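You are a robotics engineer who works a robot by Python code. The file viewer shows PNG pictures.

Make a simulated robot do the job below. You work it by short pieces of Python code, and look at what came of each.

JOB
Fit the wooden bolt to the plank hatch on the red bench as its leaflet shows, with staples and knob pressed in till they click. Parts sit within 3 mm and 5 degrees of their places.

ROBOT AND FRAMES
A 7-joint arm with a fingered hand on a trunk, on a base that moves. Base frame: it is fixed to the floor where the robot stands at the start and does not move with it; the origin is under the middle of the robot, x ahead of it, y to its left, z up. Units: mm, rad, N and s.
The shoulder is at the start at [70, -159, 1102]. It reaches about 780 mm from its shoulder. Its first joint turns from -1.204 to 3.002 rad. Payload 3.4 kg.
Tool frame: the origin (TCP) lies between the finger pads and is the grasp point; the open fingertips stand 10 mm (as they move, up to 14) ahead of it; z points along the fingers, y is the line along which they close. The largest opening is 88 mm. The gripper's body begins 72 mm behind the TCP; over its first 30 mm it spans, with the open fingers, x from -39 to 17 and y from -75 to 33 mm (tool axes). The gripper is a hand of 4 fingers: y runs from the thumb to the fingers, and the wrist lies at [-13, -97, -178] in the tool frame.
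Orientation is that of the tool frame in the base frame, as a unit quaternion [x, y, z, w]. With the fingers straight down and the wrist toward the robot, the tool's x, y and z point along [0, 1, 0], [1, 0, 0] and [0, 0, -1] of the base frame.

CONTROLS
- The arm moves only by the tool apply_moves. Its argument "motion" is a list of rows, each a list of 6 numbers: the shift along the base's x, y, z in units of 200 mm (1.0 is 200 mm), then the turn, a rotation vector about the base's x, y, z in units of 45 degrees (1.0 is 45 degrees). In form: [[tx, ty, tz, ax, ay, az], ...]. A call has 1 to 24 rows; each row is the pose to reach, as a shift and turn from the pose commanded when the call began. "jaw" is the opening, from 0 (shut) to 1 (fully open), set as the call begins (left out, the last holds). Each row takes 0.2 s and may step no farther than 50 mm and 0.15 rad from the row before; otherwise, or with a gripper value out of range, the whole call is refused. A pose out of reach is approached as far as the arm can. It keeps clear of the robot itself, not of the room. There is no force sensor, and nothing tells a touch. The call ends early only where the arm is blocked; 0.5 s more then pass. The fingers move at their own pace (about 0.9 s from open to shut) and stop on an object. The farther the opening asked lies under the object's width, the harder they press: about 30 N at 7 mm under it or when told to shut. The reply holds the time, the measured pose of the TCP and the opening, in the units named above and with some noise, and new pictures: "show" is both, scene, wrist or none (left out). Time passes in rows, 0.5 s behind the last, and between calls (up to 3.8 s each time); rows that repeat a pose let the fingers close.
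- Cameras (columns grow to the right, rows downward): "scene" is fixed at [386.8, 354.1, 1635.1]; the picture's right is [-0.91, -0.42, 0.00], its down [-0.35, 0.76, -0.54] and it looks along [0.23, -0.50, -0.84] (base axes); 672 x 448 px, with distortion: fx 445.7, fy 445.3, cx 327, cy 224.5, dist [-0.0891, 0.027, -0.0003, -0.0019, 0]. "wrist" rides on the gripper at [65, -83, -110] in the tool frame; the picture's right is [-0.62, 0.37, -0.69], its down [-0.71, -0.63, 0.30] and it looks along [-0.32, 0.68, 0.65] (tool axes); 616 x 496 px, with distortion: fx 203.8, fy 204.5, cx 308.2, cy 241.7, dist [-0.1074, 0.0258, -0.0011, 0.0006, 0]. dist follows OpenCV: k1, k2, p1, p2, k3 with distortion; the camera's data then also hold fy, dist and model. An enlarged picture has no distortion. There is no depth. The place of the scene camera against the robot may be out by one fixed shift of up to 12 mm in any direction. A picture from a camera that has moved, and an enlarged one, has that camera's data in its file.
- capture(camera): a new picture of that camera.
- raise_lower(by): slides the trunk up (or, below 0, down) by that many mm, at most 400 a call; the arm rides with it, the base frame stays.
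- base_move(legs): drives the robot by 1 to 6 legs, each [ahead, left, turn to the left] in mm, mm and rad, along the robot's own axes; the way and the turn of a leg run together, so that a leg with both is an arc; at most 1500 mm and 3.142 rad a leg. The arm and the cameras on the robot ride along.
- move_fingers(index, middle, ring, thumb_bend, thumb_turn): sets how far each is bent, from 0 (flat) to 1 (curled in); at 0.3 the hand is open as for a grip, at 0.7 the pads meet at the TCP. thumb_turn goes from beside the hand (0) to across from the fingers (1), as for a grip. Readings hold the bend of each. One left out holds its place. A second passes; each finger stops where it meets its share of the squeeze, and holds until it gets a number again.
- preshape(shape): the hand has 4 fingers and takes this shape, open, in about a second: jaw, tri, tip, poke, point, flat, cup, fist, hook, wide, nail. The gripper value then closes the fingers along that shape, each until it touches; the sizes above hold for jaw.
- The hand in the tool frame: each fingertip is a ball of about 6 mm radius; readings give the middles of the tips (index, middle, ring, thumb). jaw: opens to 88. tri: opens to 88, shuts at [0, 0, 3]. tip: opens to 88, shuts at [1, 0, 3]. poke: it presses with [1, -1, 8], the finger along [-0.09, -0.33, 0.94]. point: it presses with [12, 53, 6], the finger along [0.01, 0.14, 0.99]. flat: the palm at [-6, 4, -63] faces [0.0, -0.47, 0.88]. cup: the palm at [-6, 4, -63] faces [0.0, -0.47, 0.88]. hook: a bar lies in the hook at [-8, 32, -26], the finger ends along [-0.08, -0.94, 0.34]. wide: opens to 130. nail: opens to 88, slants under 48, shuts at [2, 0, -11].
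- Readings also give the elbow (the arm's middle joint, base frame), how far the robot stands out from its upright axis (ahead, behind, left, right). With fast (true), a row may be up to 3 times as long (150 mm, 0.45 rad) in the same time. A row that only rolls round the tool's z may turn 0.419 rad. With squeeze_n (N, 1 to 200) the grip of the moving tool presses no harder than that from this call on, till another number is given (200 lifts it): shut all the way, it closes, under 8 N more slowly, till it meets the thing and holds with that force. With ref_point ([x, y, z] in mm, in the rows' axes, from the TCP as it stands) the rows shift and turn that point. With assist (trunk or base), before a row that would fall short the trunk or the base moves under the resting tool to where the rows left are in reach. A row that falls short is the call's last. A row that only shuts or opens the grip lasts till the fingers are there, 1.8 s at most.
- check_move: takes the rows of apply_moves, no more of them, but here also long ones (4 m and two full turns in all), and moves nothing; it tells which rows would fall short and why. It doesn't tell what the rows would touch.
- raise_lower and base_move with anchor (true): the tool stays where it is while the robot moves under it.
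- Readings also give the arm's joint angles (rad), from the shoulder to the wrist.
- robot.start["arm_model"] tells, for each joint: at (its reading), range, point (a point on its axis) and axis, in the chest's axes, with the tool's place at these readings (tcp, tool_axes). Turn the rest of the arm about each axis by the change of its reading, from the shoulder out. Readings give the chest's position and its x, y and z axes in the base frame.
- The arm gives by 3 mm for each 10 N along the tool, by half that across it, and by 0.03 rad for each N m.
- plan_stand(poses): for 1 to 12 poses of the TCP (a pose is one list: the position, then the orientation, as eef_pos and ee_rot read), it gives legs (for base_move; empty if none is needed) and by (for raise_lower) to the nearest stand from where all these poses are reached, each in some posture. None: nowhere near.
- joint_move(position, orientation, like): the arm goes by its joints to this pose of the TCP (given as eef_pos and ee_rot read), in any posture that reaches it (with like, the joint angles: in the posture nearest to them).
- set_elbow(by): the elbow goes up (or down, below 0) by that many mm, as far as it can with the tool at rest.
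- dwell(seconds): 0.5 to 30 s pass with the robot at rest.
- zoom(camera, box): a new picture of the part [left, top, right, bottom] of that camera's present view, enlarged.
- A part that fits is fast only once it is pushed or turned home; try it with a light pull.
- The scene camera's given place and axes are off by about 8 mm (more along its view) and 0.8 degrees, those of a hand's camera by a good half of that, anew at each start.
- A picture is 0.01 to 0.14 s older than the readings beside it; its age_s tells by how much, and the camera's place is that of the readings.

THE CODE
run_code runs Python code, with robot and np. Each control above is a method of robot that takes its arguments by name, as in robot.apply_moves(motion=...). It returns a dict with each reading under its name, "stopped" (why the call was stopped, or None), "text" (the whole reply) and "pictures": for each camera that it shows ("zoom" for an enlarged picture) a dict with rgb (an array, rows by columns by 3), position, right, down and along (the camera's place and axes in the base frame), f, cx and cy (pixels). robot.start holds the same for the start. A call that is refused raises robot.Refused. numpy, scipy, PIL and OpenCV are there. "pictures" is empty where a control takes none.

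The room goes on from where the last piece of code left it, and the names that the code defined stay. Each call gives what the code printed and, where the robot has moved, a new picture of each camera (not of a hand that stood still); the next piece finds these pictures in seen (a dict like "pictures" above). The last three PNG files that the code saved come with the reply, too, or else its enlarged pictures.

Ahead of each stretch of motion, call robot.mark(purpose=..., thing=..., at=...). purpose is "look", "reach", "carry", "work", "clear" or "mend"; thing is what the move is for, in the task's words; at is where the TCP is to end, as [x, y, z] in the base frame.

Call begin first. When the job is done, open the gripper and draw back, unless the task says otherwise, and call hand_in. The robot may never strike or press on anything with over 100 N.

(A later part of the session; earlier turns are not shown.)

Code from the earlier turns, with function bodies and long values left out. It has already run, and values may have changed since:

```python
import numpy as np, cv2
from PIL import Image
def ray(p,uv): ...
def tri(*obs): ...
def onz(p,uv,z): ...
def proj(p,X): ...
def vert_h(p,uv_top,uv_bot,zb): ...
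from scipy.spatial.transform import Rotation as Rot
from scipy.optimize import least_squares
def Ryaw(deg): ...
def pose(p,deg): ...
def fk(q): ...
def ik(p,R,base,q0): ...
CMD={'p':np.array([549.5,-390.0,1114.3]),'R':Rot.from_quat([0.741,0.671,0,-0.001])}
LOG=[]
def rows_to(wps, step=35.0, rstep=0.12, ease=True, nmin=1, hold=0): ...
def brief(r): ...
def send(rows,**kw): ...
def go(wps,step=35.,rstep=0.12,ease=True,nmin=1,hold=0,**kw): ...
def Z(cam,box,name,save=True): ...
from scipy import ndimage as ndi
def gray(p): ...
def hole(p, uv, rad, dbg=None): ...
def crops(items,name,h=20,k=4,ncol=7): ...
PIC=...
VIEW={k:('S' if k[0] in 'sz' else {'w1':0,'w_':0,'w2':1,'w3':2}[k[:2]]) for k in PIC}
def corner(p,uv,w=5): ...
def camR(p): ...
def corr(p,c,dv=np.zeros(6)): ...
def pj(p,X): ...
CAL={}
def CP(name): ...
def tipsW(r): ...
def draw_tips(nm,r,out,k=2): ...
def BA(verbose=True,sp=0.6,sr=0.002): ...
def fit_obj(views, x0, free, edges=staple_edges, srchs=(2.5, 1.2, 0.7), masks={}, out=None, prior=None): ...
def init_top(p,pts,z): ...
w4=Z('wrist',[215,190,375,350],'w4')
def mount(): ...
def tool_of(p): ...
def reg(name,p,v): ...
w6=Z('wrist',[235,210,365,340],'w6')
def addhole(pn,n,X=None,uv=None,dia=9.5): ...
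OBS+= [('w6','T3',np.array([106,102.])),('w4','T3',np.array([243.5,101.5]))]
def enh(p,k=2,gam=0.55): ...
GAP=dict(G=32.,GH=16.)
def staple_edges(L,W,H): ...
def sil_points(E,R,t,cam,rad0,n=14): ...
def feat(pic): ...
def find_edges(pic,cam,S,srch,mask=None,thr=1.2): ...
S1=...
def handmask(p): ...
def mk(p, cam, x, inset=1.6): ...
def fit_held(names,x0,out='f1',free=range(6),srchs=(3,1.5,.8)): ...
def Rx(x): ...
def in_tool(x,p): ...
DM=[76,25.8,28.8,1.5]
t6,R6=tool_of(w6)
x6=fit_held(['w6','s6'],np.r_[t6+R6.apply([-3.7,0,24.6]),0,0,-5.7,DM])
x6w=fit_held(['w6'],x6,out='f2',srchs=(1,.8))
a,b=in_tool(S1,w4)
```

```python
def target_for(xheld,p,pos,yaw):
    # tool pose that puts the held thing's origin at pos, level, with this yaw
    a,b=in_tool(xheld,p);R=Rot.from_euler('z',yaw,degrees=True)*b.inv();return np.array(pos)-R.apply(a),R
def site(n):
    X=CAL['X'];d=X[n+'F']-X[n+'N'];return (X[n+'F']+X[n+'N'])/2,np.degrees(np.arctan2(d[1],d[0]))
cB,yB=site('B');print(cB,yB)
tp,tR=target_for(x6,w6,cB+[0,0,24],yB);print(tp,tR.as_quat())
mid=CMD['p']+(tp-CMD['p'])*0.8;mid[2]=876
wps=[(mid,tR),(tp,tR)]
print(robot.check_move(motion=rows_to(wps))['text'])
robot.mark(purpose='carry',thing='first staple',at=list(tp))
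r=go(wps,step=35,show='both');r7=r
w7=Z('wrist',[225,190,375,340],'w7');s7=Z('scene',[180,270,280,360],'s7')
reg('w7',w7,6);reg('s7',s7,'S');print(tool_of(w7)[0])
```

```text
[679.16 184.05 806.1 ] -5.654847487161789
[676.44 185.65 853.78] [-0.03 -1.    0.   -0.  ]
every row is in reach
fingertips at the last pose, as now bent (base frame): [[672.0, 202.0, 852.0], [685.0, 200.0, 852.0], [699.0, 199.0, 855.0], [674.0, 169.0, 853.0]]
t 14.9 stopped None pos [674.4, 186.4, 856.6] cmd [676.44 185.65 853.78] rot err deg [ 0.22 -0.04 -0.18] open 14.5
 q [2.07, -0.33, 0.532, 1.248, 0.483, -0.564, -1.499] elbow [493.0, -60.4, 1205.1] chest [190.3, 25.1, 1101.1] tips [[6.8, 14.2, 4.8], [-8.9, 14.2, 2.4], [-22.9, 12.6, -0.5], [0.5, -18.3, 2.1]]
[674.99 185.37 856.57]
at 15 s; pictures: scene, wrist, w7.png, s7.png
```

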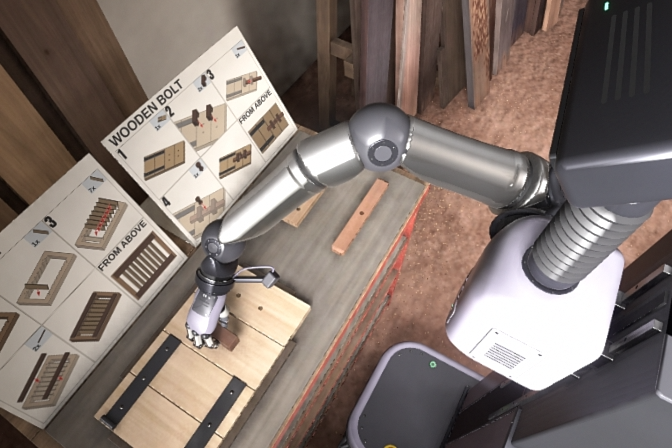

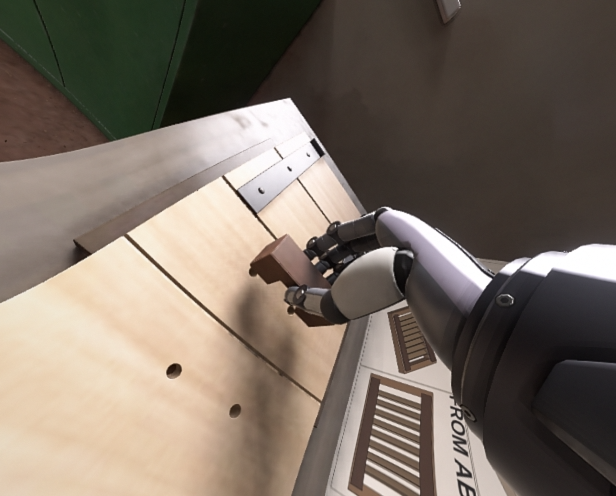

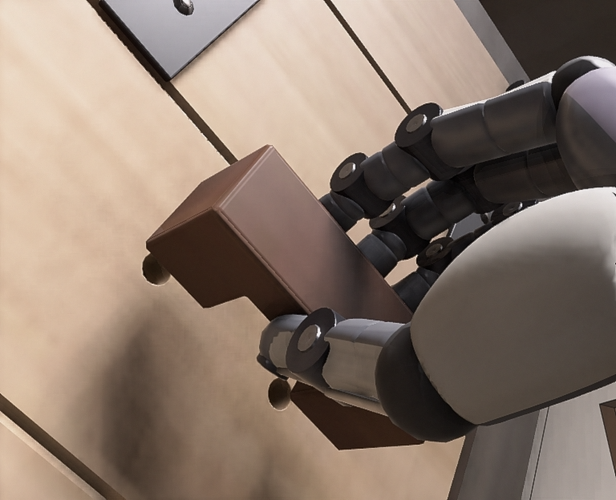

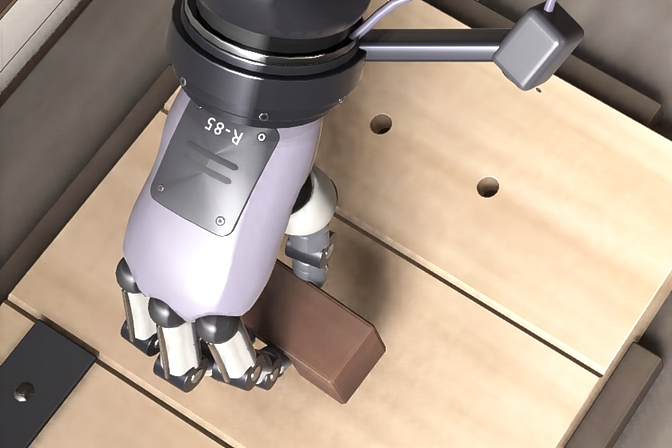

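```python
w7a=Z('wrist',[150,345,260,435],'w7a',False);reg('w7a',w7a,6)
w7b=Z('wrist',[235,225,345,335],'w7b',False);reg('w7b',w7b,6)
print(addhole('w7a','AF'),addhole('w7a','AN'))
print(addhole('s7','AF'),addhole('s7','AN'),CAL['X']['AF'],CAL['X']['AN'])
BA(sp=0.3,sr=0.001)
a,b=in_tool(x6,w6);t7,R7=tool_of(w7)
x7=fit_held(['w7b','s7'],np.r_[t7+R7.apply(a),(R7*b).as_euler('xyz',degrees=True),DM])
x7w=fit_held(['w7b'],x7,out=None,srchs=(1,.8))
for x in (x7,x7w): a,b=in_tool(x,w7);print(a,(Ryaw(90)*b).as_euler('xyz',degrees=True))
def draw_circ(nm,Xs,dia,out,k=2):
    p=CP(nm);im=enh(PIC[nm],k,0.7);th=np.linspace(0,6.283,50)
    for X in Xs:
        pts=pj(p,X+np.c_[np.cos(th),np.sin(th),0*th]*dia/2);cv2.polylines(im,[np.int32(((pts+.5)*k-.5)*16)],True,(0,255,0),1,cv2.LINE_AA,4)
    Image.fromarray(im).save(out+'.png')
draw_circ('w7b',[CAL['X']['BF'],CAL['X']['BN']],9.4,'t1');print(site('B'))
```

```text
(array([700.34,  90.02]), array([8.8, 9.1])) (array([646.04,  95.52]), array([8.9, 9. ]))
(array([697.24,  91.71]), array([8.8, 9. ])) (array([643.41,  97.05]), array([8.7, 9. ])) [697.18  91.8  806.12] [643.43  97.11 806.11]
cost 29.1792237602996 cs [ 8.04 -5.41  4.46] [-0.27 -0.25 -0.06] cw [-3.57 -0.33 -6.53] [-0.44  0.1  -0.09] sd [0.52 0.52 0.64] [0.09 0.08 0.08]
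0 [-0.23 -0.07  0.43] [-0.03  0.03  0.03]
1 [-0.21  0.07 -0.02] [0.02 0.07 0.02]
2 [0.14 0.23 0.09] [ 0.04 -0.01  0.01]
3 [-0.01 -0.09 -0.08] [-0.01  0.   -0.  ]
5 [ 0.44 -0.79  0.19] [ 0.   -0.06 -0.07]
6 [-0.26  0.34 -0.26] [0.03 0.04 0.02]
AF [698.54  90.38 806.91] [0.5  0.5  0.74]
AN [644.86  96.03 806.87] [0.48 0.47 0.74]
BF [707.78 179.87 806.88] [0.57 0.55 0.75]
BN [654.14 185.47 806.87] [0.56 0.53 0.75]
HF [775.59  27.47 806.88] [0.56 0.73 0.75]
HN [556.88  50.04 806.88] [0.54 0.58 0.75]
P1F [ 738.28 -155.03  804.72] [0.55 0.54 0.75]
P1N [ 684.64 -149.39  804.73] [0.51 0.51 0.75]
T1 [ 646.36 -341.67  804.71] [0.65 0.52 0.75]
T2 [ 735.81 -351.1   804.72] [0.66 0.57 0.75]
T3 [ 670.66 -113.09  804.73] [0.45 0.49 0.75]
T4 [ 759.83 -122.4   804.7 ] [0.5  0.54 0.75]
bh [ 550.67 -200.55  803.39] [0.48 0.44 0.92]
[(('w1', 'T1'), array([ 2.5, -1.3]))]
fit [679.31 183.2  832.16  -0.85  -2.02  -7.66  76.    25.8   28.8    1.5 ] n [91, 51] med res 0.047 sd [0.07 0.09 0.14 0.32 0.31 0.15]
fit [679.3  183.18 832.15  -0.95  -1.92  -7.61  76.    25.8   28.8    1.5 ] n [90, 51] med res 0.045 sd [0.07 0.09 0.14 0.32 0.29 0.14]
fit [679.3  183.17 832.17  -0.97  -1.97  -7.63  76.    25.8   28.8    1.5 ] n [88, 51] med res 0.049 sd [0.07 0.1  0.14 0.32 0.3  0.15]
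fit [679.34 183.28 831.95  -0.92  -2.08  -7.73  76.    25.8   28.8    1.5 ] n [89] med res 0.024 sd [0.15 0.19 0.27 0.6  0.42 0.27]
fit [679.33 183.24 832.01  -1.01  -2.07  -7.71  76.    25.8   28.8    1.5 ] n [89] med res 0.028 sd [0.15 0.19 0.27 0.6  0.42 0.27]
[-4.26 -1.85 24.44] [-0.79 -1.53 -4.09]
[-4.28 -1.77 24.6 ] [-0.82 -1.63 -4.18]
(array([680.96, 182.67, 806.88]), np.float64(-5.957596353025455))
at 15 s; pictures: f1.png, t1.png
```

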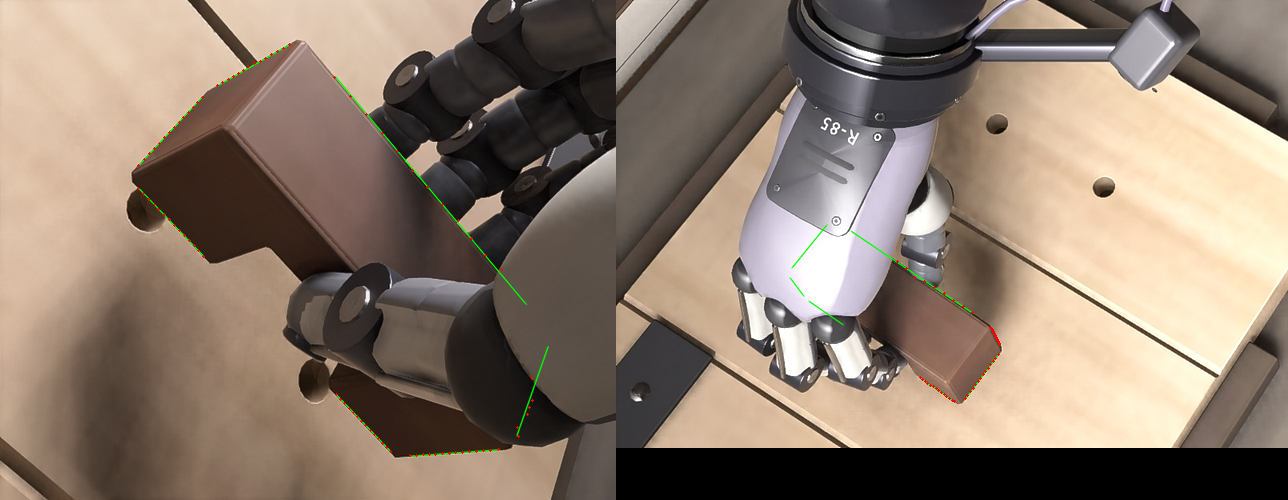

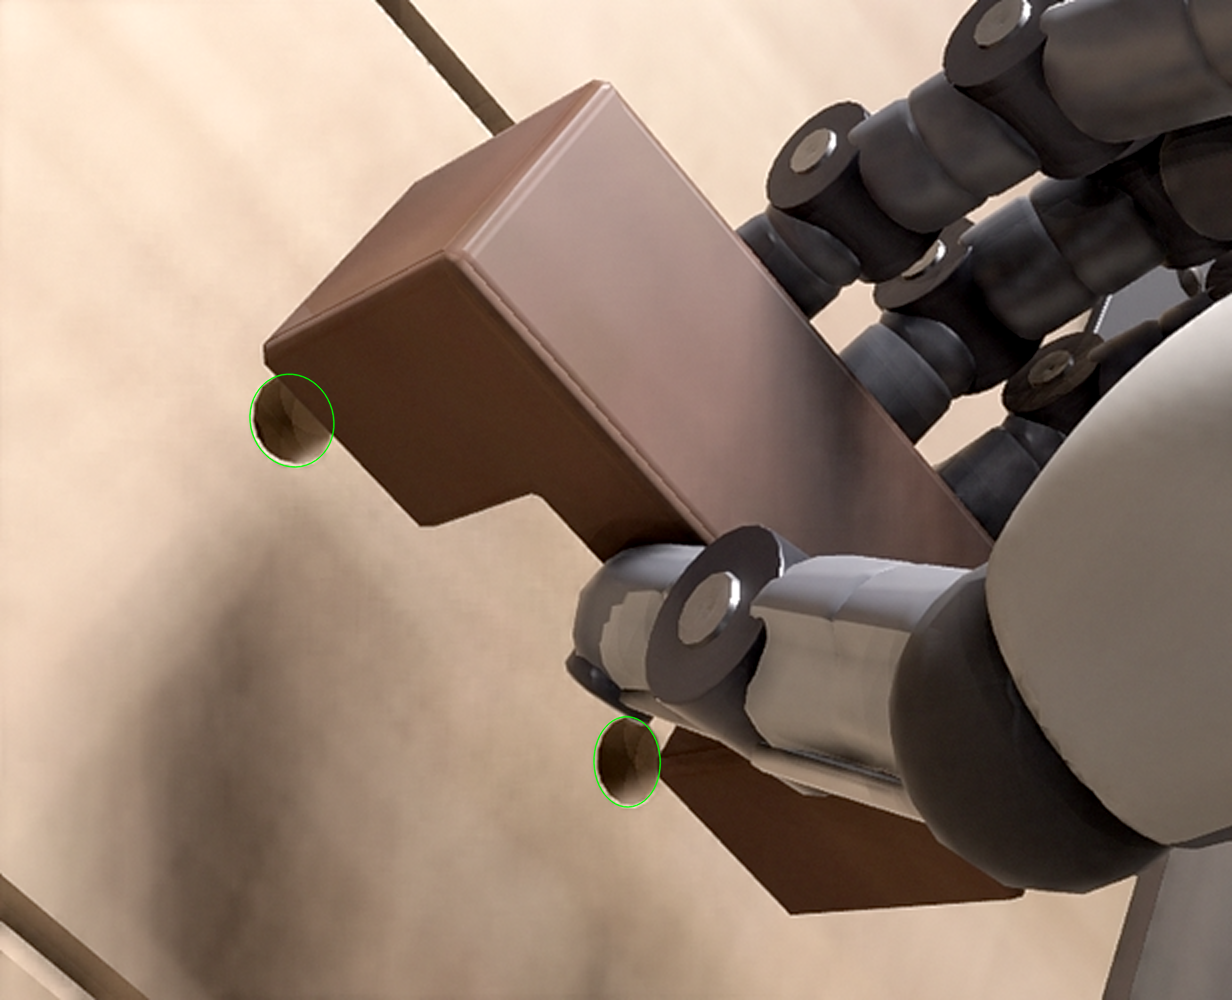

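```python
def correct(xh,p,pos,yaw):
    # new command = old command + (wanted - measured)
    tp,tR=target_for(xh,p,pos,yaw);t,R=tool_of(p)
    return CMD['p']+(tp-t),(tR*R.inv())*CMD['R']
cB,yB=site('B')
tp,tR=correct(x7,w7,cB+[0,0,15],yB);print(tp-CMD['p'])
robot.mark(purpose='carry',thing='first staple',at=list(tp))
r=go([(tp,tR)],nmin=3,show='wrist')
vid=[7]
def look_staple(xprev,pprev,sbox,out='f1'):
    v=vid[0];vid[0]+=1;n=f'wv{v}';m=f'sv{v}'
    w=Z('wrist',[235,225,345,335],n,False);s=Z('scene',sbox,m,False);reg(n,w,v);reg(m,s,'S')
    CAL['dv'][v]=CAL['dv'][6]
    a,b=in_tool(xprev,pprev);t,R=tool_of(w)
    x=fit_held([n,m],np.r_[t+R.apply(a),(R*b).as_euler('xyz',degrees=True),DM],out=out)
    a,b=in_tool(x,w);print('tcp',t,'in tool',a,(Ryaw(90)*b).as_euler('xyz',degrees=True))
    return x,w
x8,w8=look_staple(x7,w7,[185,300,260,360]);print(x8[:3]-cB,x8[5]-yB)
```

```text
[  2.39  -1.12 -10.13]
t 16.1 stopped None pos [677.2, 185.8, 844.9] cmd [678.83 184.53 843.65] rot err deg [ 0.1  -0.19  0.19] open 14.6
 q [1.983, -0.293, 0.567, 1.176, 0.37, -0.613, -1.471] elbow [498.4, -70.4, 1184.1] chest [190.3, 25.2, 1101.1] tips [[5.8, 14.8, 3.8], [-9.0, 13.1, 3.1], [-23.0, 10.8, -0.6], [2.6, -18.3, 1.7]]
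fit [680.74 182.84 821.51  -0.71  -0.18 -10.57  76.    25.8   28.8    1.5 ] n [90, 51] med res 0.089 sd [0.09 0.11 0.16 0.47 0.36 0.18]
fit [680.84 182.87 821.66  -0.08   0.03 -10.5   76.    25.8   28.8    1.5 ] n [91, 52] med res 0.095 sd [0.08 0.12 0.18 0.41 0.41 0.2 ]
fit [680.84 182.85 821.71  -0.1   -0.04 -10.55  76.    25.8   28.8    1.5 ] n [89, 52] med res 0.084 sd [0.08 0.14 0.19 0.4  0.41 0.23]
tcp [677.61 184.95 845.73] in tool [-3.82 -2.39 23.9 ] [-0.76 -1.46 -9.17]
[-0.12  0.17 14.83] -4.588174618124917
at 16 s; pictures: scene, wrist, f1.png
```

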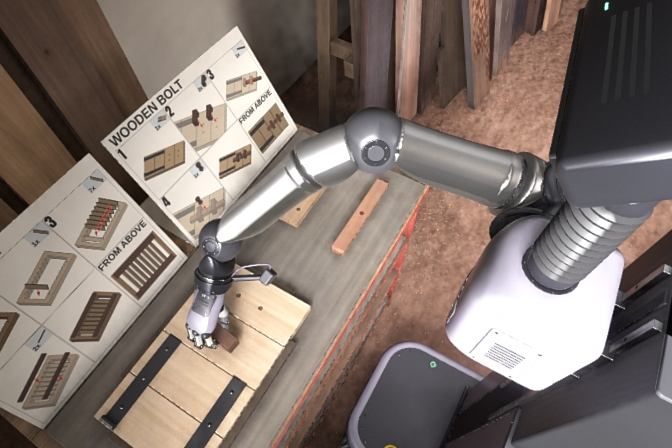

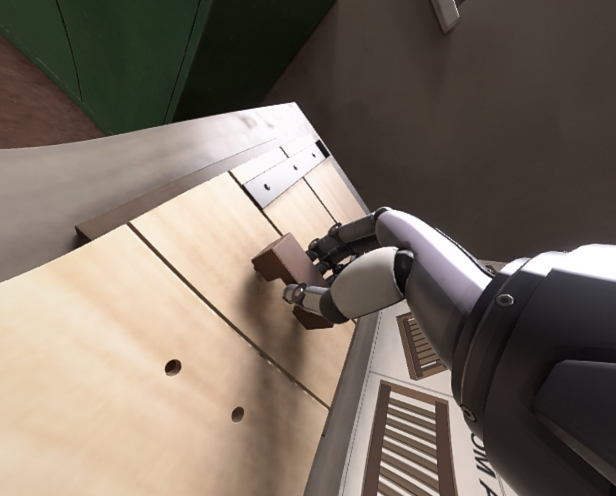

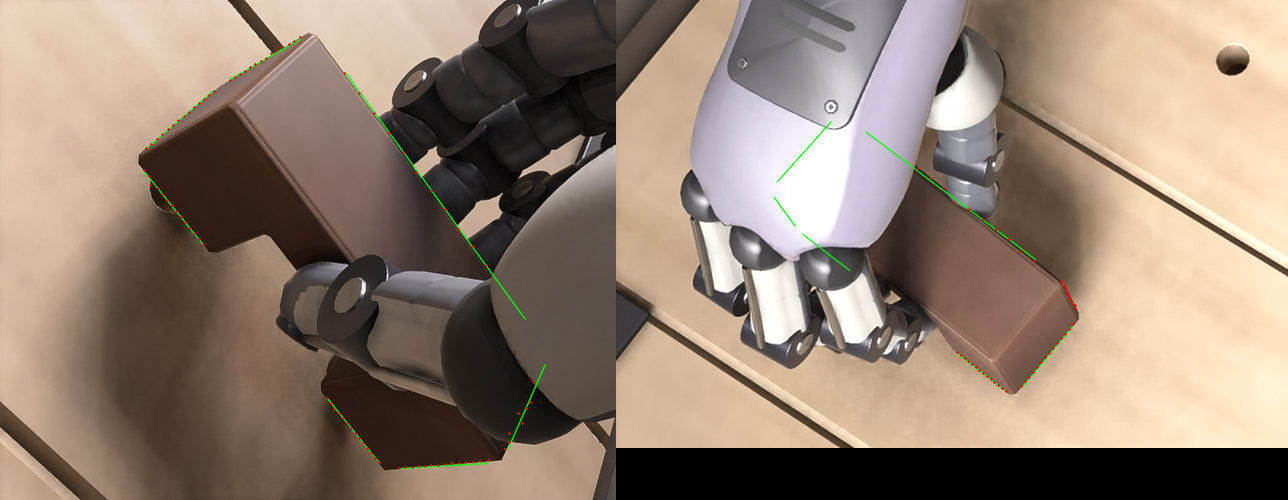

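```python
print(LOG[-1][2]['bend'])
robot.mark(purpose='mend',thing='first staple',at=list(CMD['p']+[0,0,2]))
r=go([(CMD['p']+[0,0,2],Rot.from_euler('z',-2,degrees=True)*CMD['R'])],nmin=3,jaw=0.215,show='wrist');print(r['bend'])
xg=x8.copy();xg[5]+=5;xg[1]+=1
def look_staple(xprev,pprev,sbox,out='f1',yaws=(0,)):
    v=vid[0];vid[0]+=1;n=f'wv{v}';m=f'sv{v}'
    w=Z('wrist',[235,225,345,335],n,False);s=Z('scene',sbox,m,False);reg(n,w,v);reg(m,s,'S')
    CAL['dv'][v]=CAL['dv'][6]
    a,b=in_tool(xprev,pprev);t,R=tool_of(w)
    x=fit_held([n,m],np.r_[t+R.apply(a),(R*b).as_euler('xyz',degrees=True),DM],out=out,srchs=(4,3,2,1,.7))
    a,b=in_tool(x,w);print('tcp',t,'in tool',a,(Ryaw(90)*b).as_euler('xyz',degrees=True))
    return x,w
x9,w9=look_staple(xg,w8,[185,300,260,360]);print(x9[:3]-cB,x9[5]-yB)
```

```text
[0.61, 0.64, 0.66, 0.58, 1.0]
t 17.3 stopped None pos [676.1, 184.9, 847.8] cmd [678.83 184.53 845.65] rot err deg [-0.04 -0.06  0.12] open 20.5
 q [2.002, -0.288, 0.569, 1.206, 0.384, -0.581, -1.45] elbow [501.3, -71.0, 1189.7] chest [190.3, 25.1, 1101.1] tips [[5.8, 14.8, 3.8], [-8.8, 14.5, 3.4], [-23.3, 11.7, -0.4], [2.5, -19.3, 1.4]]
[0.61, 0.63, 0.65, 0.58, 1.0]
fit [677.76 181.6  821.66  -1.89   3.38 -11.67  76.    25.8   28.8    1.5 ] n [89, 52] med res 0.093 sd [0.1  0.1  0.15 0.38 0.33 0.18]
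fit [677.76 181.84 821.25  -1.84   4.35 -11.27  76.    25.8   28.8    1.5 ] n [94, 55] med res 0.111 sd [0.09 0.11 0.16 0.36 0.34 0.16]
fit [677.76 181.83 821.27  -1.8    4.32 -11.26  76.    25.8   28.8    1.5 ] n [92, 55] med res 0.112 sd [0.09 0.1  0.15 0.37 0.34 0.15]
fit [677.76 181.82 821.25  -1.79   4.2  -11.29  76.    25.8   28.8    1.5 ] n [92, 39] med res 0.089 sd [0.09 0.11 0.15 0.39 0.32 0.16]
fit [677.76 181.82 821.23  -1.81   4.2  -11.29  76.    25.8   28.8    1.5 ] n [91, 38] med res 0.086 sd [0.09 0.11 0.15 0.39 0.31 0.15]
tcp [675.63 184.68 846.81] in tool [-2.95 -3.06 25.48] [-2.36  2.68 -7.72]
[-3.2  -0.85 14.36] -5.328255827591887
at 17 s; pictures: scene, wrist, f1.png
```

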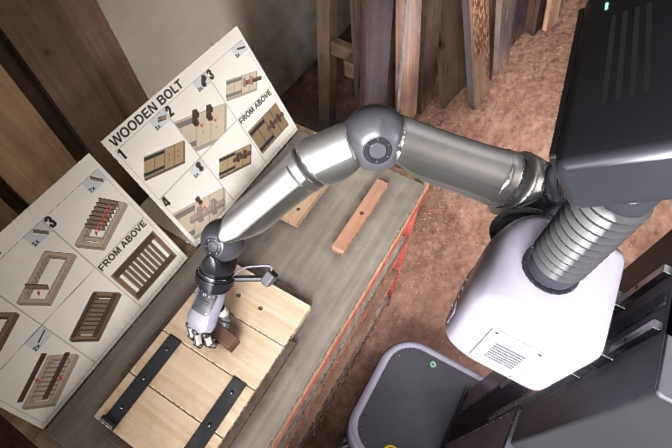

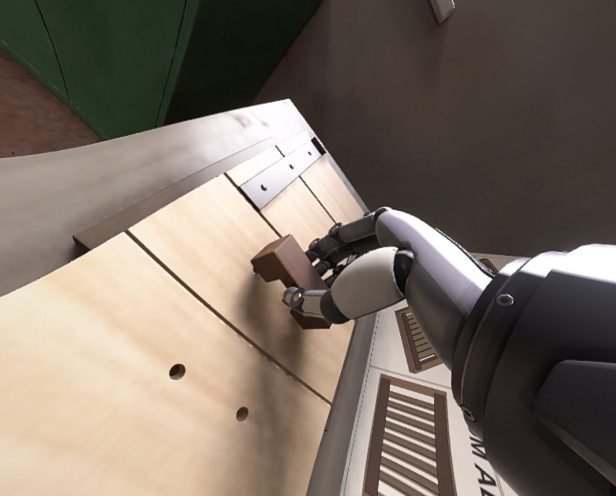

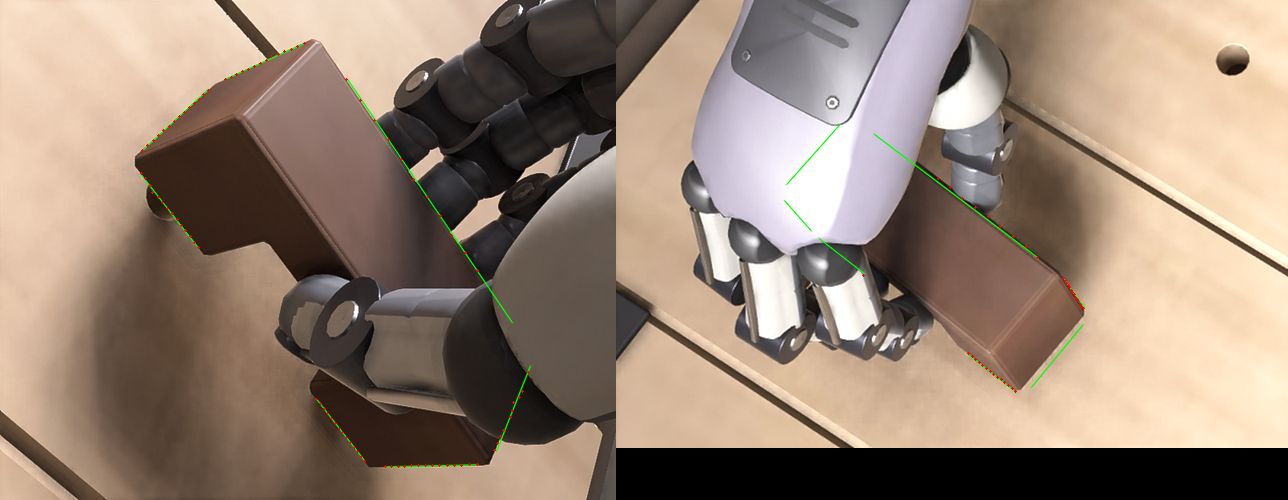

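```python
xa=fit_held(['wv8'],x9,out='f2',srchs=(1.5,1,.7))
x10,w10=look_staple(x9,w9,[185,300,260,360]);print(x10[:3]-cB,x10[5]-yB)
xb=fit_held(['wv9'],x10,out=None,srchs=(1.5,1,.7))
print(np.abs(w10['rgb'].astype(int)-w9['rgb']).mean(),w9['age_s'],w10['age_s'],w9['position'],w10['position'])
Image.fromarray(enh(w10)).save('t1.png')
```

```text
fit [678.05 182.26 820.7   -1.26   3.5  -11.83  76.    25.8   28.8    1.5 ] n [94] med res 0.037 sd [0.15 0.21 0.26 0.66 0.43 0.31]
fit [678.07 182.28 820.67  -1.23   3.47 -11.86  76.    25.8   28.8    1.5 ] n [93] med res 0.035 sd [0.15 0.2  0.25 0.66 0.43 0.31]
fit [678.06 182.25 820.7   -1.29   3.45 -11.86  76.    25.8   28.8    1.5 ] n [89] med res 0.035 sd [0.15 0.21 0.25 0.67 0.43 0.31]
fit [677.76 181.86 821.24  -1.81   4.42 -11.23  76.    25.8   28.8    1.5 ] n [93, 55] med res 0.103 sd [0.09 0.11 0.16 0.36 0.34 0.16]
fit [677.76 181.83 821.26  -1.84   4.38 -11.26  76.    25.8   28.8    1.5 ] n [93, 56] med res 0.099 sd [0.08 0.09 0.14 0.35 0.32 0.15]
fit [677.76 181.83 821.29  -1.84   4.33 -11.27  76.    25.8   28.8    1.5 ] n [93, 55] med res 0.101 sd [0.09 0.1  0.15 0.35 0.33 0.15]
fit [677.76 181.8  821.29  -1.87   4.17 -11.32  76.    25.8   28.8    1.5 ] n [94, 39] med res 0.084 sd [0.08 0.11 0.15 0.36 0.32 0.16]
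fit [677.76 181.79 821.28  -1.9    4.16 -11.32  76.    25.8   28.8    1.5 ] n [93, 38] med res 0.082 sd [0.08 0.11 0.15 0.36 0.32 0.16]
tcp [675.63 184.68 846.81] in tool [-2.95 -3.08 25.43] [-2.45  2.64 -7.75]
[-3.2  -0.88 14.4 ] -5.357669362843348
fit [678.05 182.25 820.7   -1.28   3.49 -11.84  76.    25.8   28.8    1.5 ] n [95] med res 0.038 sd [0.15 0.21 0.26 0.66 0.43 0.31]
fit [678.06 182.26 820.69  -1.28   3.47 -11.85  76.    25.8   28.8    1.5 ] n [92] med res 0.038 sd [0.15 0.21 0.26 0.66 0.43 0.31]
fit [678.06 182.25 820.71  -1.28   3.46 -11.84  76.    25.8   28.8    1.5 ] n [92] med res 0.04 sd [0.15 0.21 0.26 0.68 0.43 0.31]
0.8238939393939394 0.039 0.039 [608.4 104.3 956.9] [608.4 104.3 956.9]
at 17 s; pictures: f2.png, f1.png, t1.png
```

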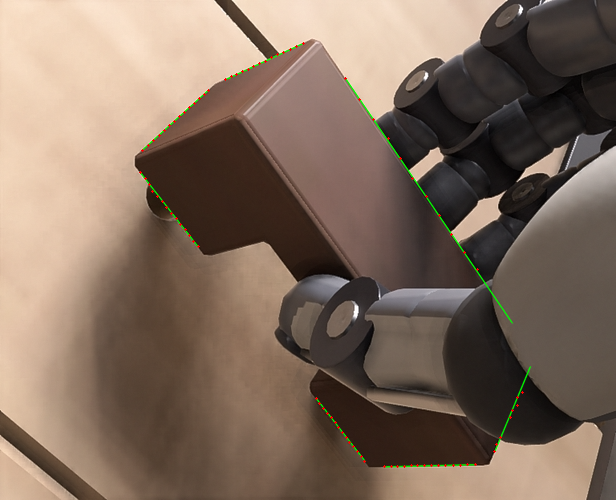

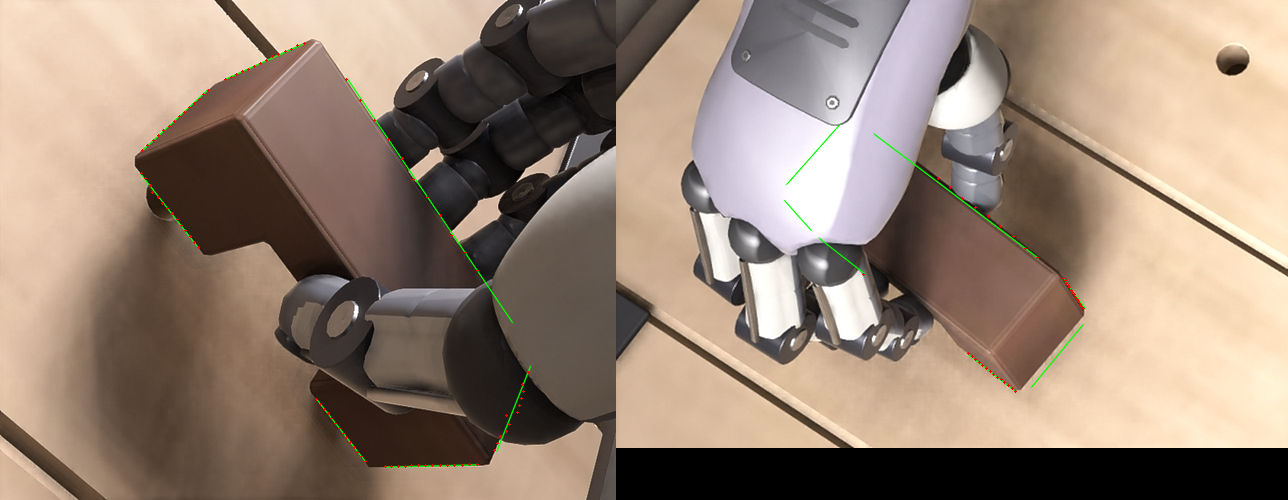

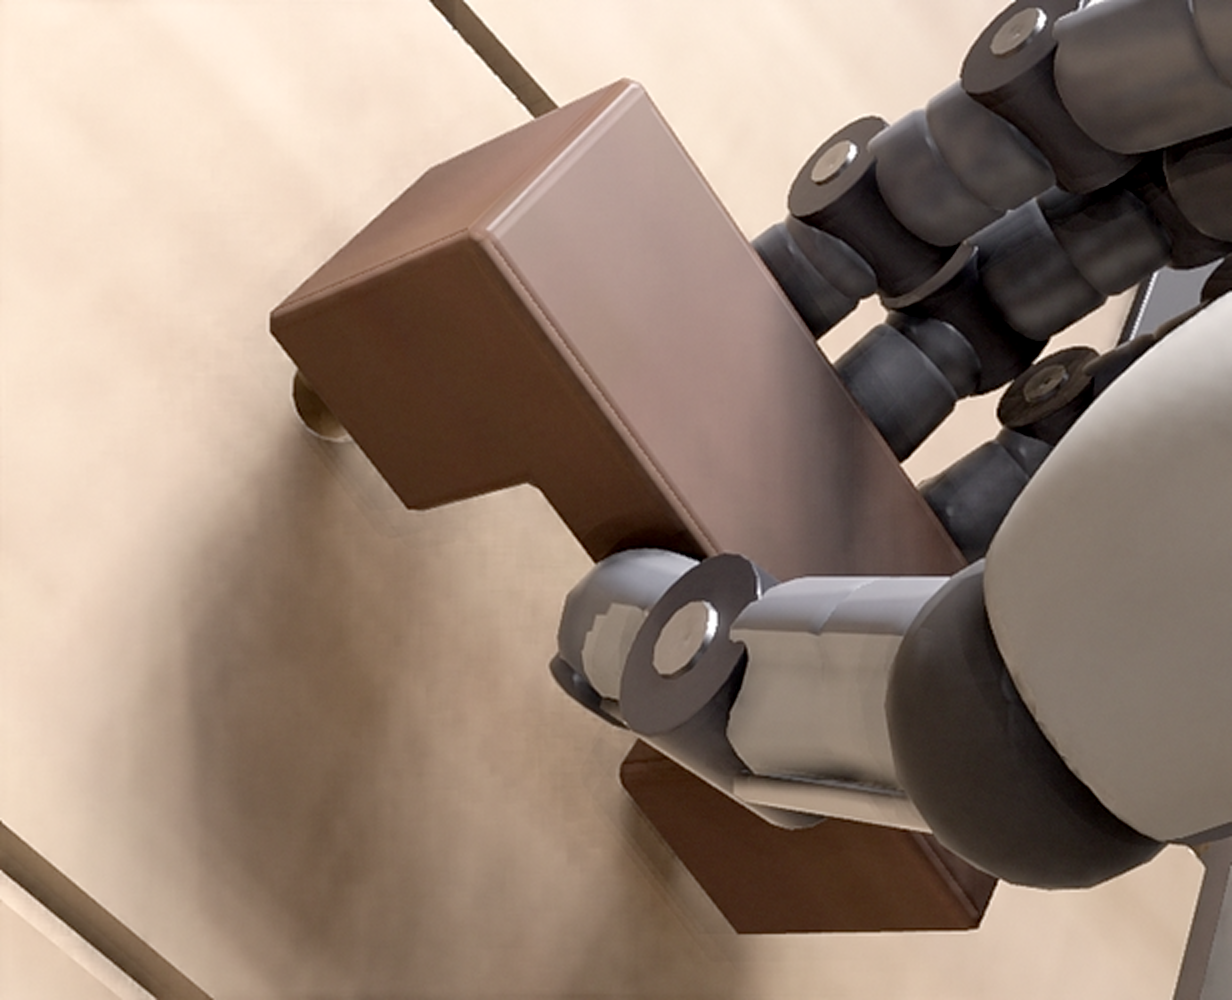

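```python
wa=Z('wrist',[150,345,260,435],'wa9',False);reg('wa9',wa,9)
n0=len(OBS)
print(addhole('wa9','AF'),addhole('wa9','AN'),CAL['X']['AF'],CAL['X']['AN'])
print(PIC['sv9']['age_s'],PIC['sv8']['age_s'],PIC['sv7']['age_s'],PIC['wv7']['age_s'],s7['age_s'],w7['age_s'])
draw_circ('wv9',[CAL['X']['BF'],CAL['X']['BN']],9.4,'t1');draw_circ('wv7',[CAL['X']['BF'],CAL['X']['BN']],9.4,'t2')
Image.fromarray(enh(PIC['sv9'])).save('t3.png')
```

```text
(array([696.53,  91.26]), array([8.7, 9. ])) (array([643.16,  96.9 ]), array([8.7, 8.9])) [698.54  90.38 806.91] [644.86  96.03 806.87]
0.033 0.033 0.034 0.04 0.034 0.04
at 17 s; pictures: t1.png, t2.png, t3.png
```

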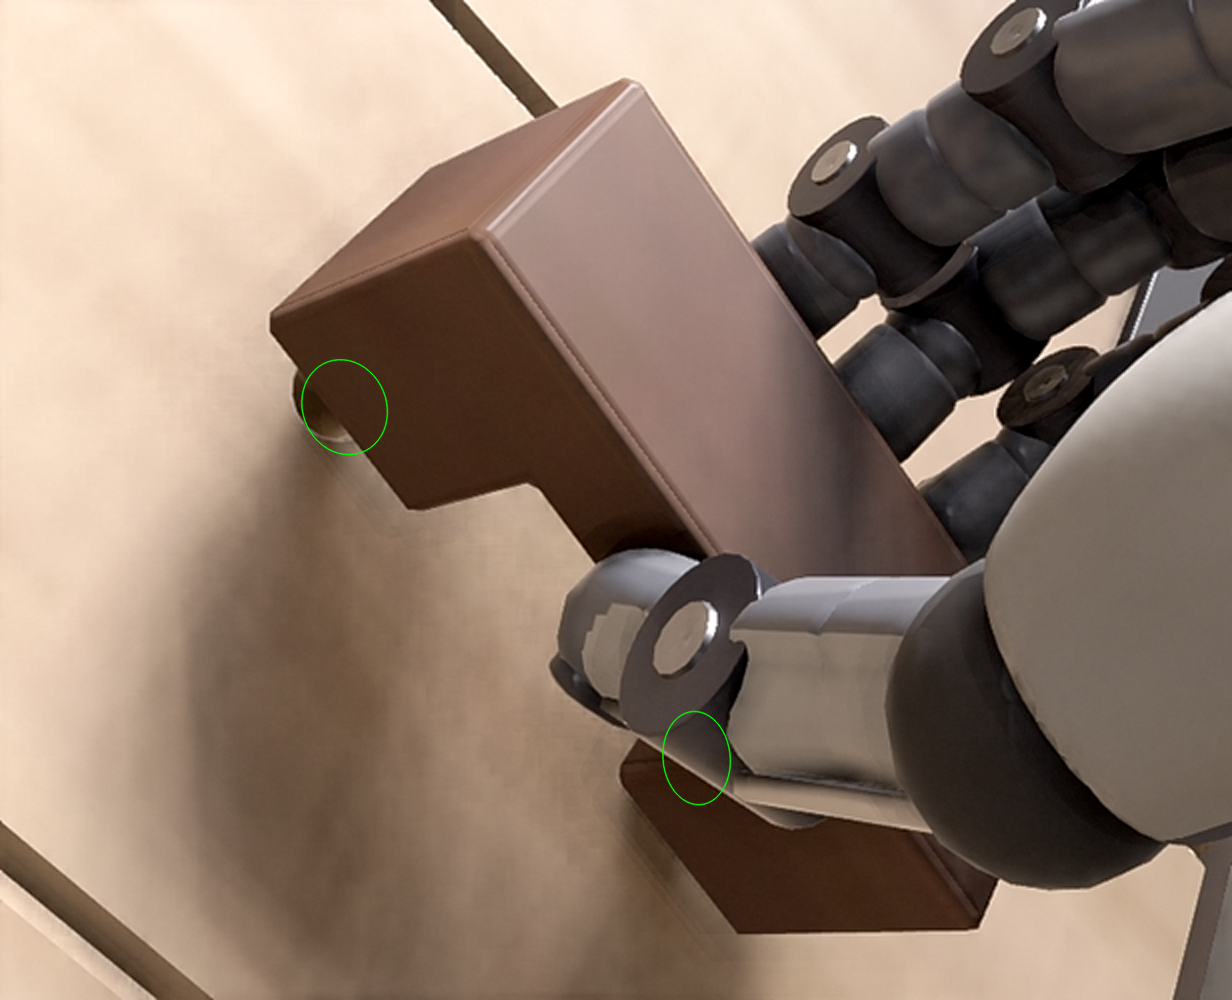

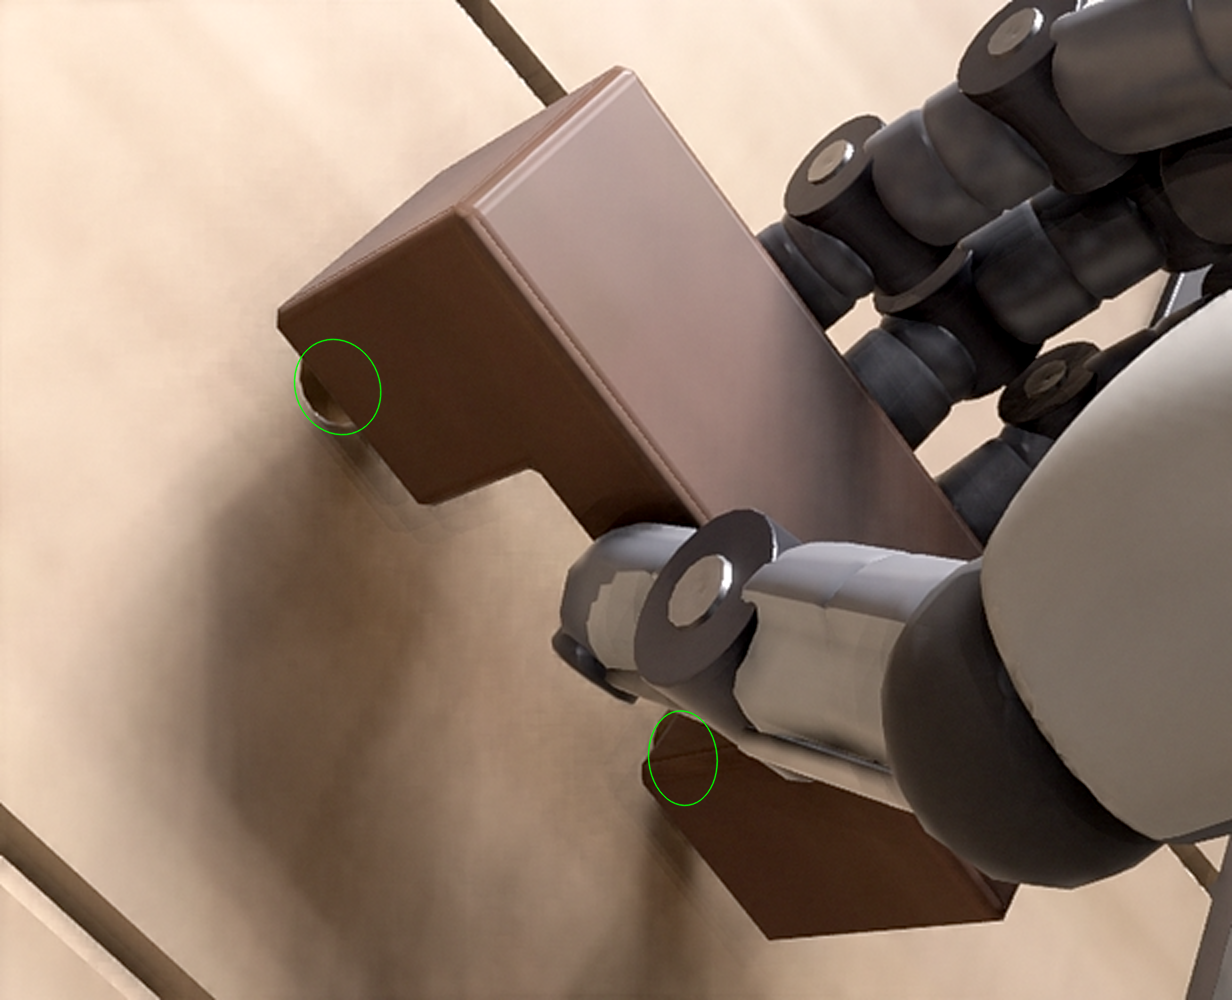

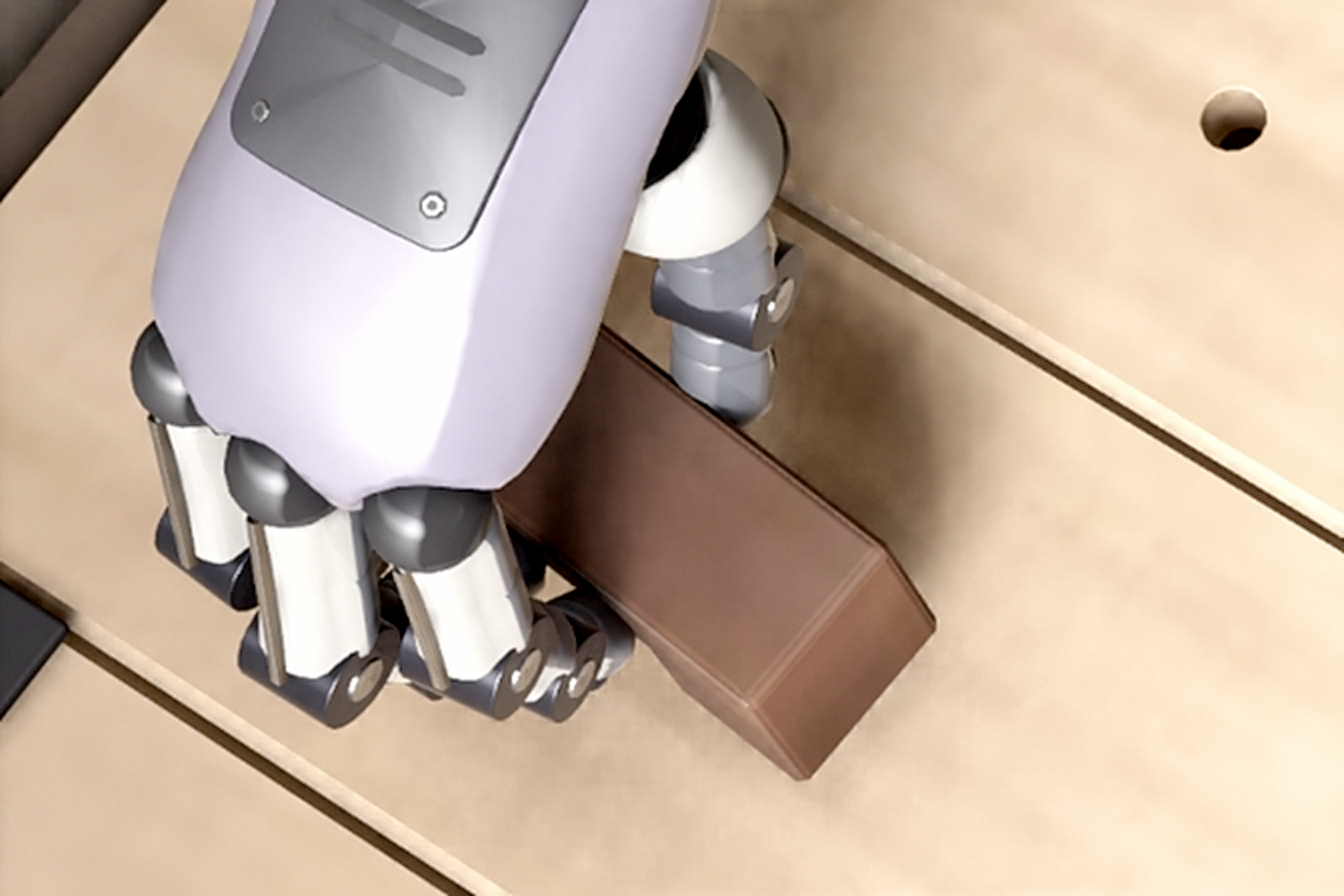

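```python
BA(sp=0.8,sr=0.002)
def localize(v,obs,sp=0.9,sr=0.002):
    # obs: (picname, world point, uv)
    def f(d):
        o=list(d/([sp]*3+[sr]*3))
        for n,X,uv in obs:
            c=corr(PIC[n],CAL['cw'],d);o+=list((pj(c,X)[0]-uv)*np.linalg.norm(X-c['position'])/c['f']/0.1)
        return np.array(o)
    s=least_squares(f,np.zeros(6),x_scale=[1,1,1,.002,.002,.002]);CAL['dv'][v]=s.x;print('dv',s.x[:3],np.degrees(s.x[3:]),'cost',round(s.cost,2))
def true_tool(n):
    p=PIC[n];t,R=tool_of(p);d=CAL['dv'].get(VIEW[n],np.zeros(6));Rd=Rot.from_rotvec(d[3:])
    return p['position']+d[:3]+Rd.apply(t-p['position']),Rd*R
def in_tool(x,n):
    t,R=true_tool(n);return R.inv().apply(x[:3]-t),R.inv()*Rx(x)
x10=fit_held(['wv9','sv9'],x10+np.r_[1.5,-.7,0,0,0,0,0,0,0,0],srchs=(2,1,.7))
xb=fit_held(['wv9'],x10,out=None,srchs=(1,.7))
cB,yB=site('B');print(x10[:3]-cB,x10[5]-yB,true_tool('wv9')[0],CMD['p']);a,b=in_tool(x10,'wv9');print(a,(Ryaw(90)*b).as_euler('xyz',degrees=True))
```

```text
cost 18.770544378388905 cs [ 9.42 -5.66  2.78] [-0.31 -0.33 -0.18] cw [-3.31 -0.61 -6.51] [-0.34  0.04 -0.18] sd [0.59 0.57 0.75] [0.12 0.11 0.12]
0 [-0.58 -0.29  1.55] [-0.09  0.08  0.  ]
1 [-0.46  0.03  0.01] [0.   0.08 0.  ]
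2 [0.3  0.35 0.21] [ 0.02 -0.    0.01]
3 [ 0.03 -0.25 -0.21] [-0.02  0.   -0.  ]
5 [ 0.62 -0.98  0.22] [ 0.01 -0.05 -0.07]
6 [-0.8   0.82 -0.67] [0.05 0.07 0.03]
9 [0.39 0.09 0.14] [ 0.   -0.02  0.02]
AF [697.92  91.39 806.74] [0.69 0.65 0.86]
AN [644.19  96.91 806.71] [0.67 0.62 0.86]
BF [706.98 180.96 806.72] [0.79 0.7  0.87]
BN [653.26 186.47 806.72] [0.78 0.68 0.87]
HF [774.99  28.41 806.72] [0.72 0.86 0.87]
HN [556.22  50.76 806.72] [0.71 0.74 0.87]
P1F [ 738.4  -154.43  804.54] [0.73 0.69 0.86]
P1N [ 684.65 -148.9   804.54] [0.69 0.66 0.86]
T1 [ 646.69 -341.26  804.53] [0.89 0.67 0.87]
T2 [ 736.19 -350.45  804.54] [0.91 0.73 0.87]
T3 [ 670.52 -112.56  804.55] [0.64 0.65 0.86]
T4 [ 759.76 -121.65  804.53] [0.68 0.71 0.86]
bh [ 550.45 -200.44  803.21] [0.7  0.64 1.06]
[(('w1', 'T1'), array([ 2.1, -1.5]))]
fit [678.5  182.35 821.59  -0.76   3.76 -11.46  76.    25.8   28.8    1.5 ] n [94, 53] med res 0.054 sd [0.07 0.09 0.13 0.31 0.28 0.14]
fit [678.55 182.33 821.61  -0.78   3.58 -11.52  76.    25.8   28.8    1.5 ] n [91, 53] med res 0.047 sd [0.07 0.09 0.13 0.29 0.28 0.14]
fit [678.56 182.32 821.62  -0.8    3.52 -11.53  76.    25.8   28.8    1.5 ] n [92, 53] med res 0.049 sd [0.07 0.09 0.13 0.29 0.28 0.14]
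fit [678.64 182.39 821.35  -1.33   3.41 -11.71  76.    25.8   28.8    1.5 ] n [92] med res 0.035 sd [0.15 0.21 0.26 0.66 0.43 0.31]
fit [678.63 182.38 821.37  -1.34   3.43 -11.69  76.    25.8   28.8    1.5 ] n [91] med res 0.036 sd [0.15 0.21 0.26 0.67 0.43 0.31]
[-1.57 -1.4  14.9 ] -5.675314598908024 [676.04 184.81 846.99] [678.83 184.53 845.65]
[-3.29 -2.67 25.25] [-1.35  2.02 -7.98]
at 17 s; pictures: f1.png
```

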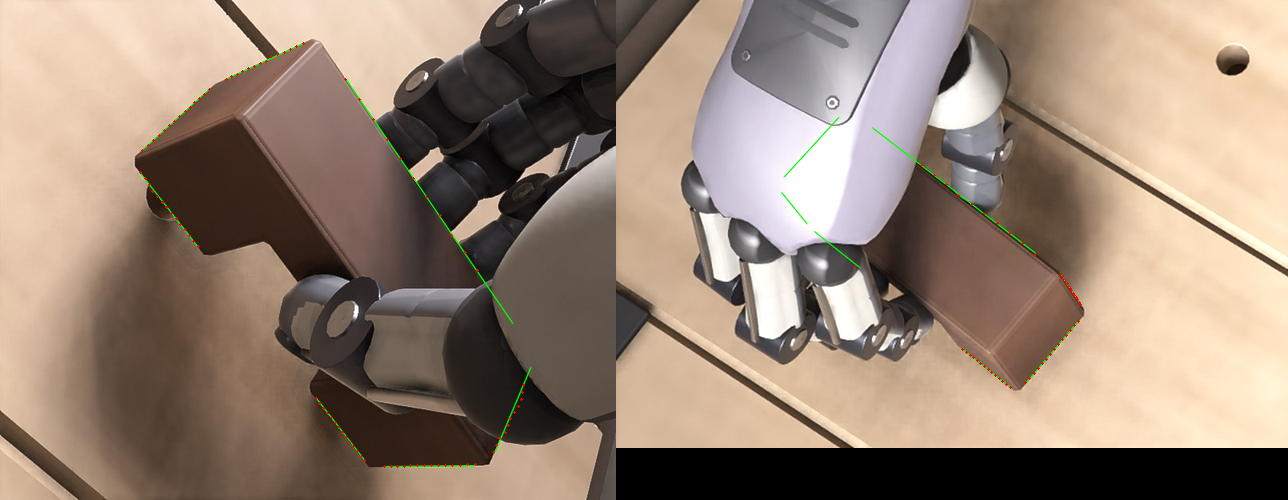

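```python
def correct(xh,n,pos,yaw,gain=1.):
    a,b=in_tool(xh,n);tR=Rot.from_euler('z',yaw,degrees=True)*b.inv();tp=np.array(pos)-tR.apply(a);t,R=true_tool(n)
    return CMD['p']+gain*(tp-t),(tR*R.inv())*CMD['R']
def boxaround(p,X,pad):
    U=proj(p,np.array(X));lo=U.min(0)-pad;hi=U.max(0)+pad;return [int(max(0,lo[0])),int(max(0,lo[1])),int(min(615,hi[0])),int(min(495,hi[1]))]
def holeobs(pn,n):
    addhole(pn,n);o=OBS.pop();return (pn,CAL['X'][n],o[2])
def look_staple(xprev,nprev,sbox,holes=('AF','AN'),out='f1',srchs=(3,2,1,.7)):
    v=vid[0];vid[0]+=1;n=f'wv{v}';m=f'sv{v}'
    w=Z('wrist',[235,225,345,335],n,False);s=Z('scene',sbox,m,False);reg(n,w,v);reg(m,s,'S')
    if holes:
        full=robot.capture(camera='wrist')['pictures']['wrist']
        h=Z('wrist',boxaround(corr(full,CAL['cw']),[CAL['X'][k] for k in holes],22),'h',False);reg(f'wh{v}',h,v)
        localize(v,[holeobs(f'wh{v}',k) for k in holes])
    a,b=in_tool(xprev,nprev);t,R=true_tool(n)
    import io,contextlib
    with contextlib.redirect_stdout(io.StringIO()) as f:
        x=fit_held([n,m],np.r_[t+R.apply(a),(R*b).as_euler('xyz',degrees=True),DM],out=out,srchs=srchs)
    print(f.getvalue().splitlines()[-1])
    a,b=in_tool(x,n);print('tcp',t,'tcp-cmd',t-CMD['p'],'in tool',a,(Ryaw(90)*b).as_euler('xyz',degrees=True))
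    return x,n
tp,tR=correct(x10,'wv9',cB+[0,0,15.5],yB);print(tp-CMD['p'])
robot.mark(purpose='carry',thing='first staple',at=list(tp))
r=go([(tp,tR)],nmin=3,show='none')
x11,n11=look_staple(x10,'wv9',[185,300,260,360]);print(x11[:3]-cB,x11[5]-yB)
```

```text
[-0.25  0.95  0.39]
t 18.6 stopped None pos [676.6, 186.8, 846.3] cmd [678.58 185.48 846.04] rot err deg [0.11 0.17 0.07] open 21.4
 q [1.99, -0.278, 0.593, 1.204, 0.342, -0.586, -1.539] elbow [502.2, -73.4, 1185.4] chest [190.3, 25.1, 1101.1] tips [[5.1, 15.9, 3.3], [-10.4, 14.5, 2.9], [-24.0, 11.7, 1.7], [2.6, -21.3, 3.5]]
dv [0.   1.07 0.64] [ 0.04 -0.02  0.01] cost 1.09
fit [680.43 184.61 821.32   1.56   1.6   -6.06  76.    25.8   28.8    1.5 ] n [95, 50] med res 0.049 sd [0.07 0.09 0.11 0.32 0.24 0.14]
tcp [676.47 186.11 846.84] tcp-cmd [-2.11  0.63  0.79] in tool [-2.98 -2.13 25.6 ] [ 0.18  3.48 -8.25]
[ 0.31  0.89 14.6 ] -0.206399402171769
at 19 s; pictures: scene, wrist, f1.png
```

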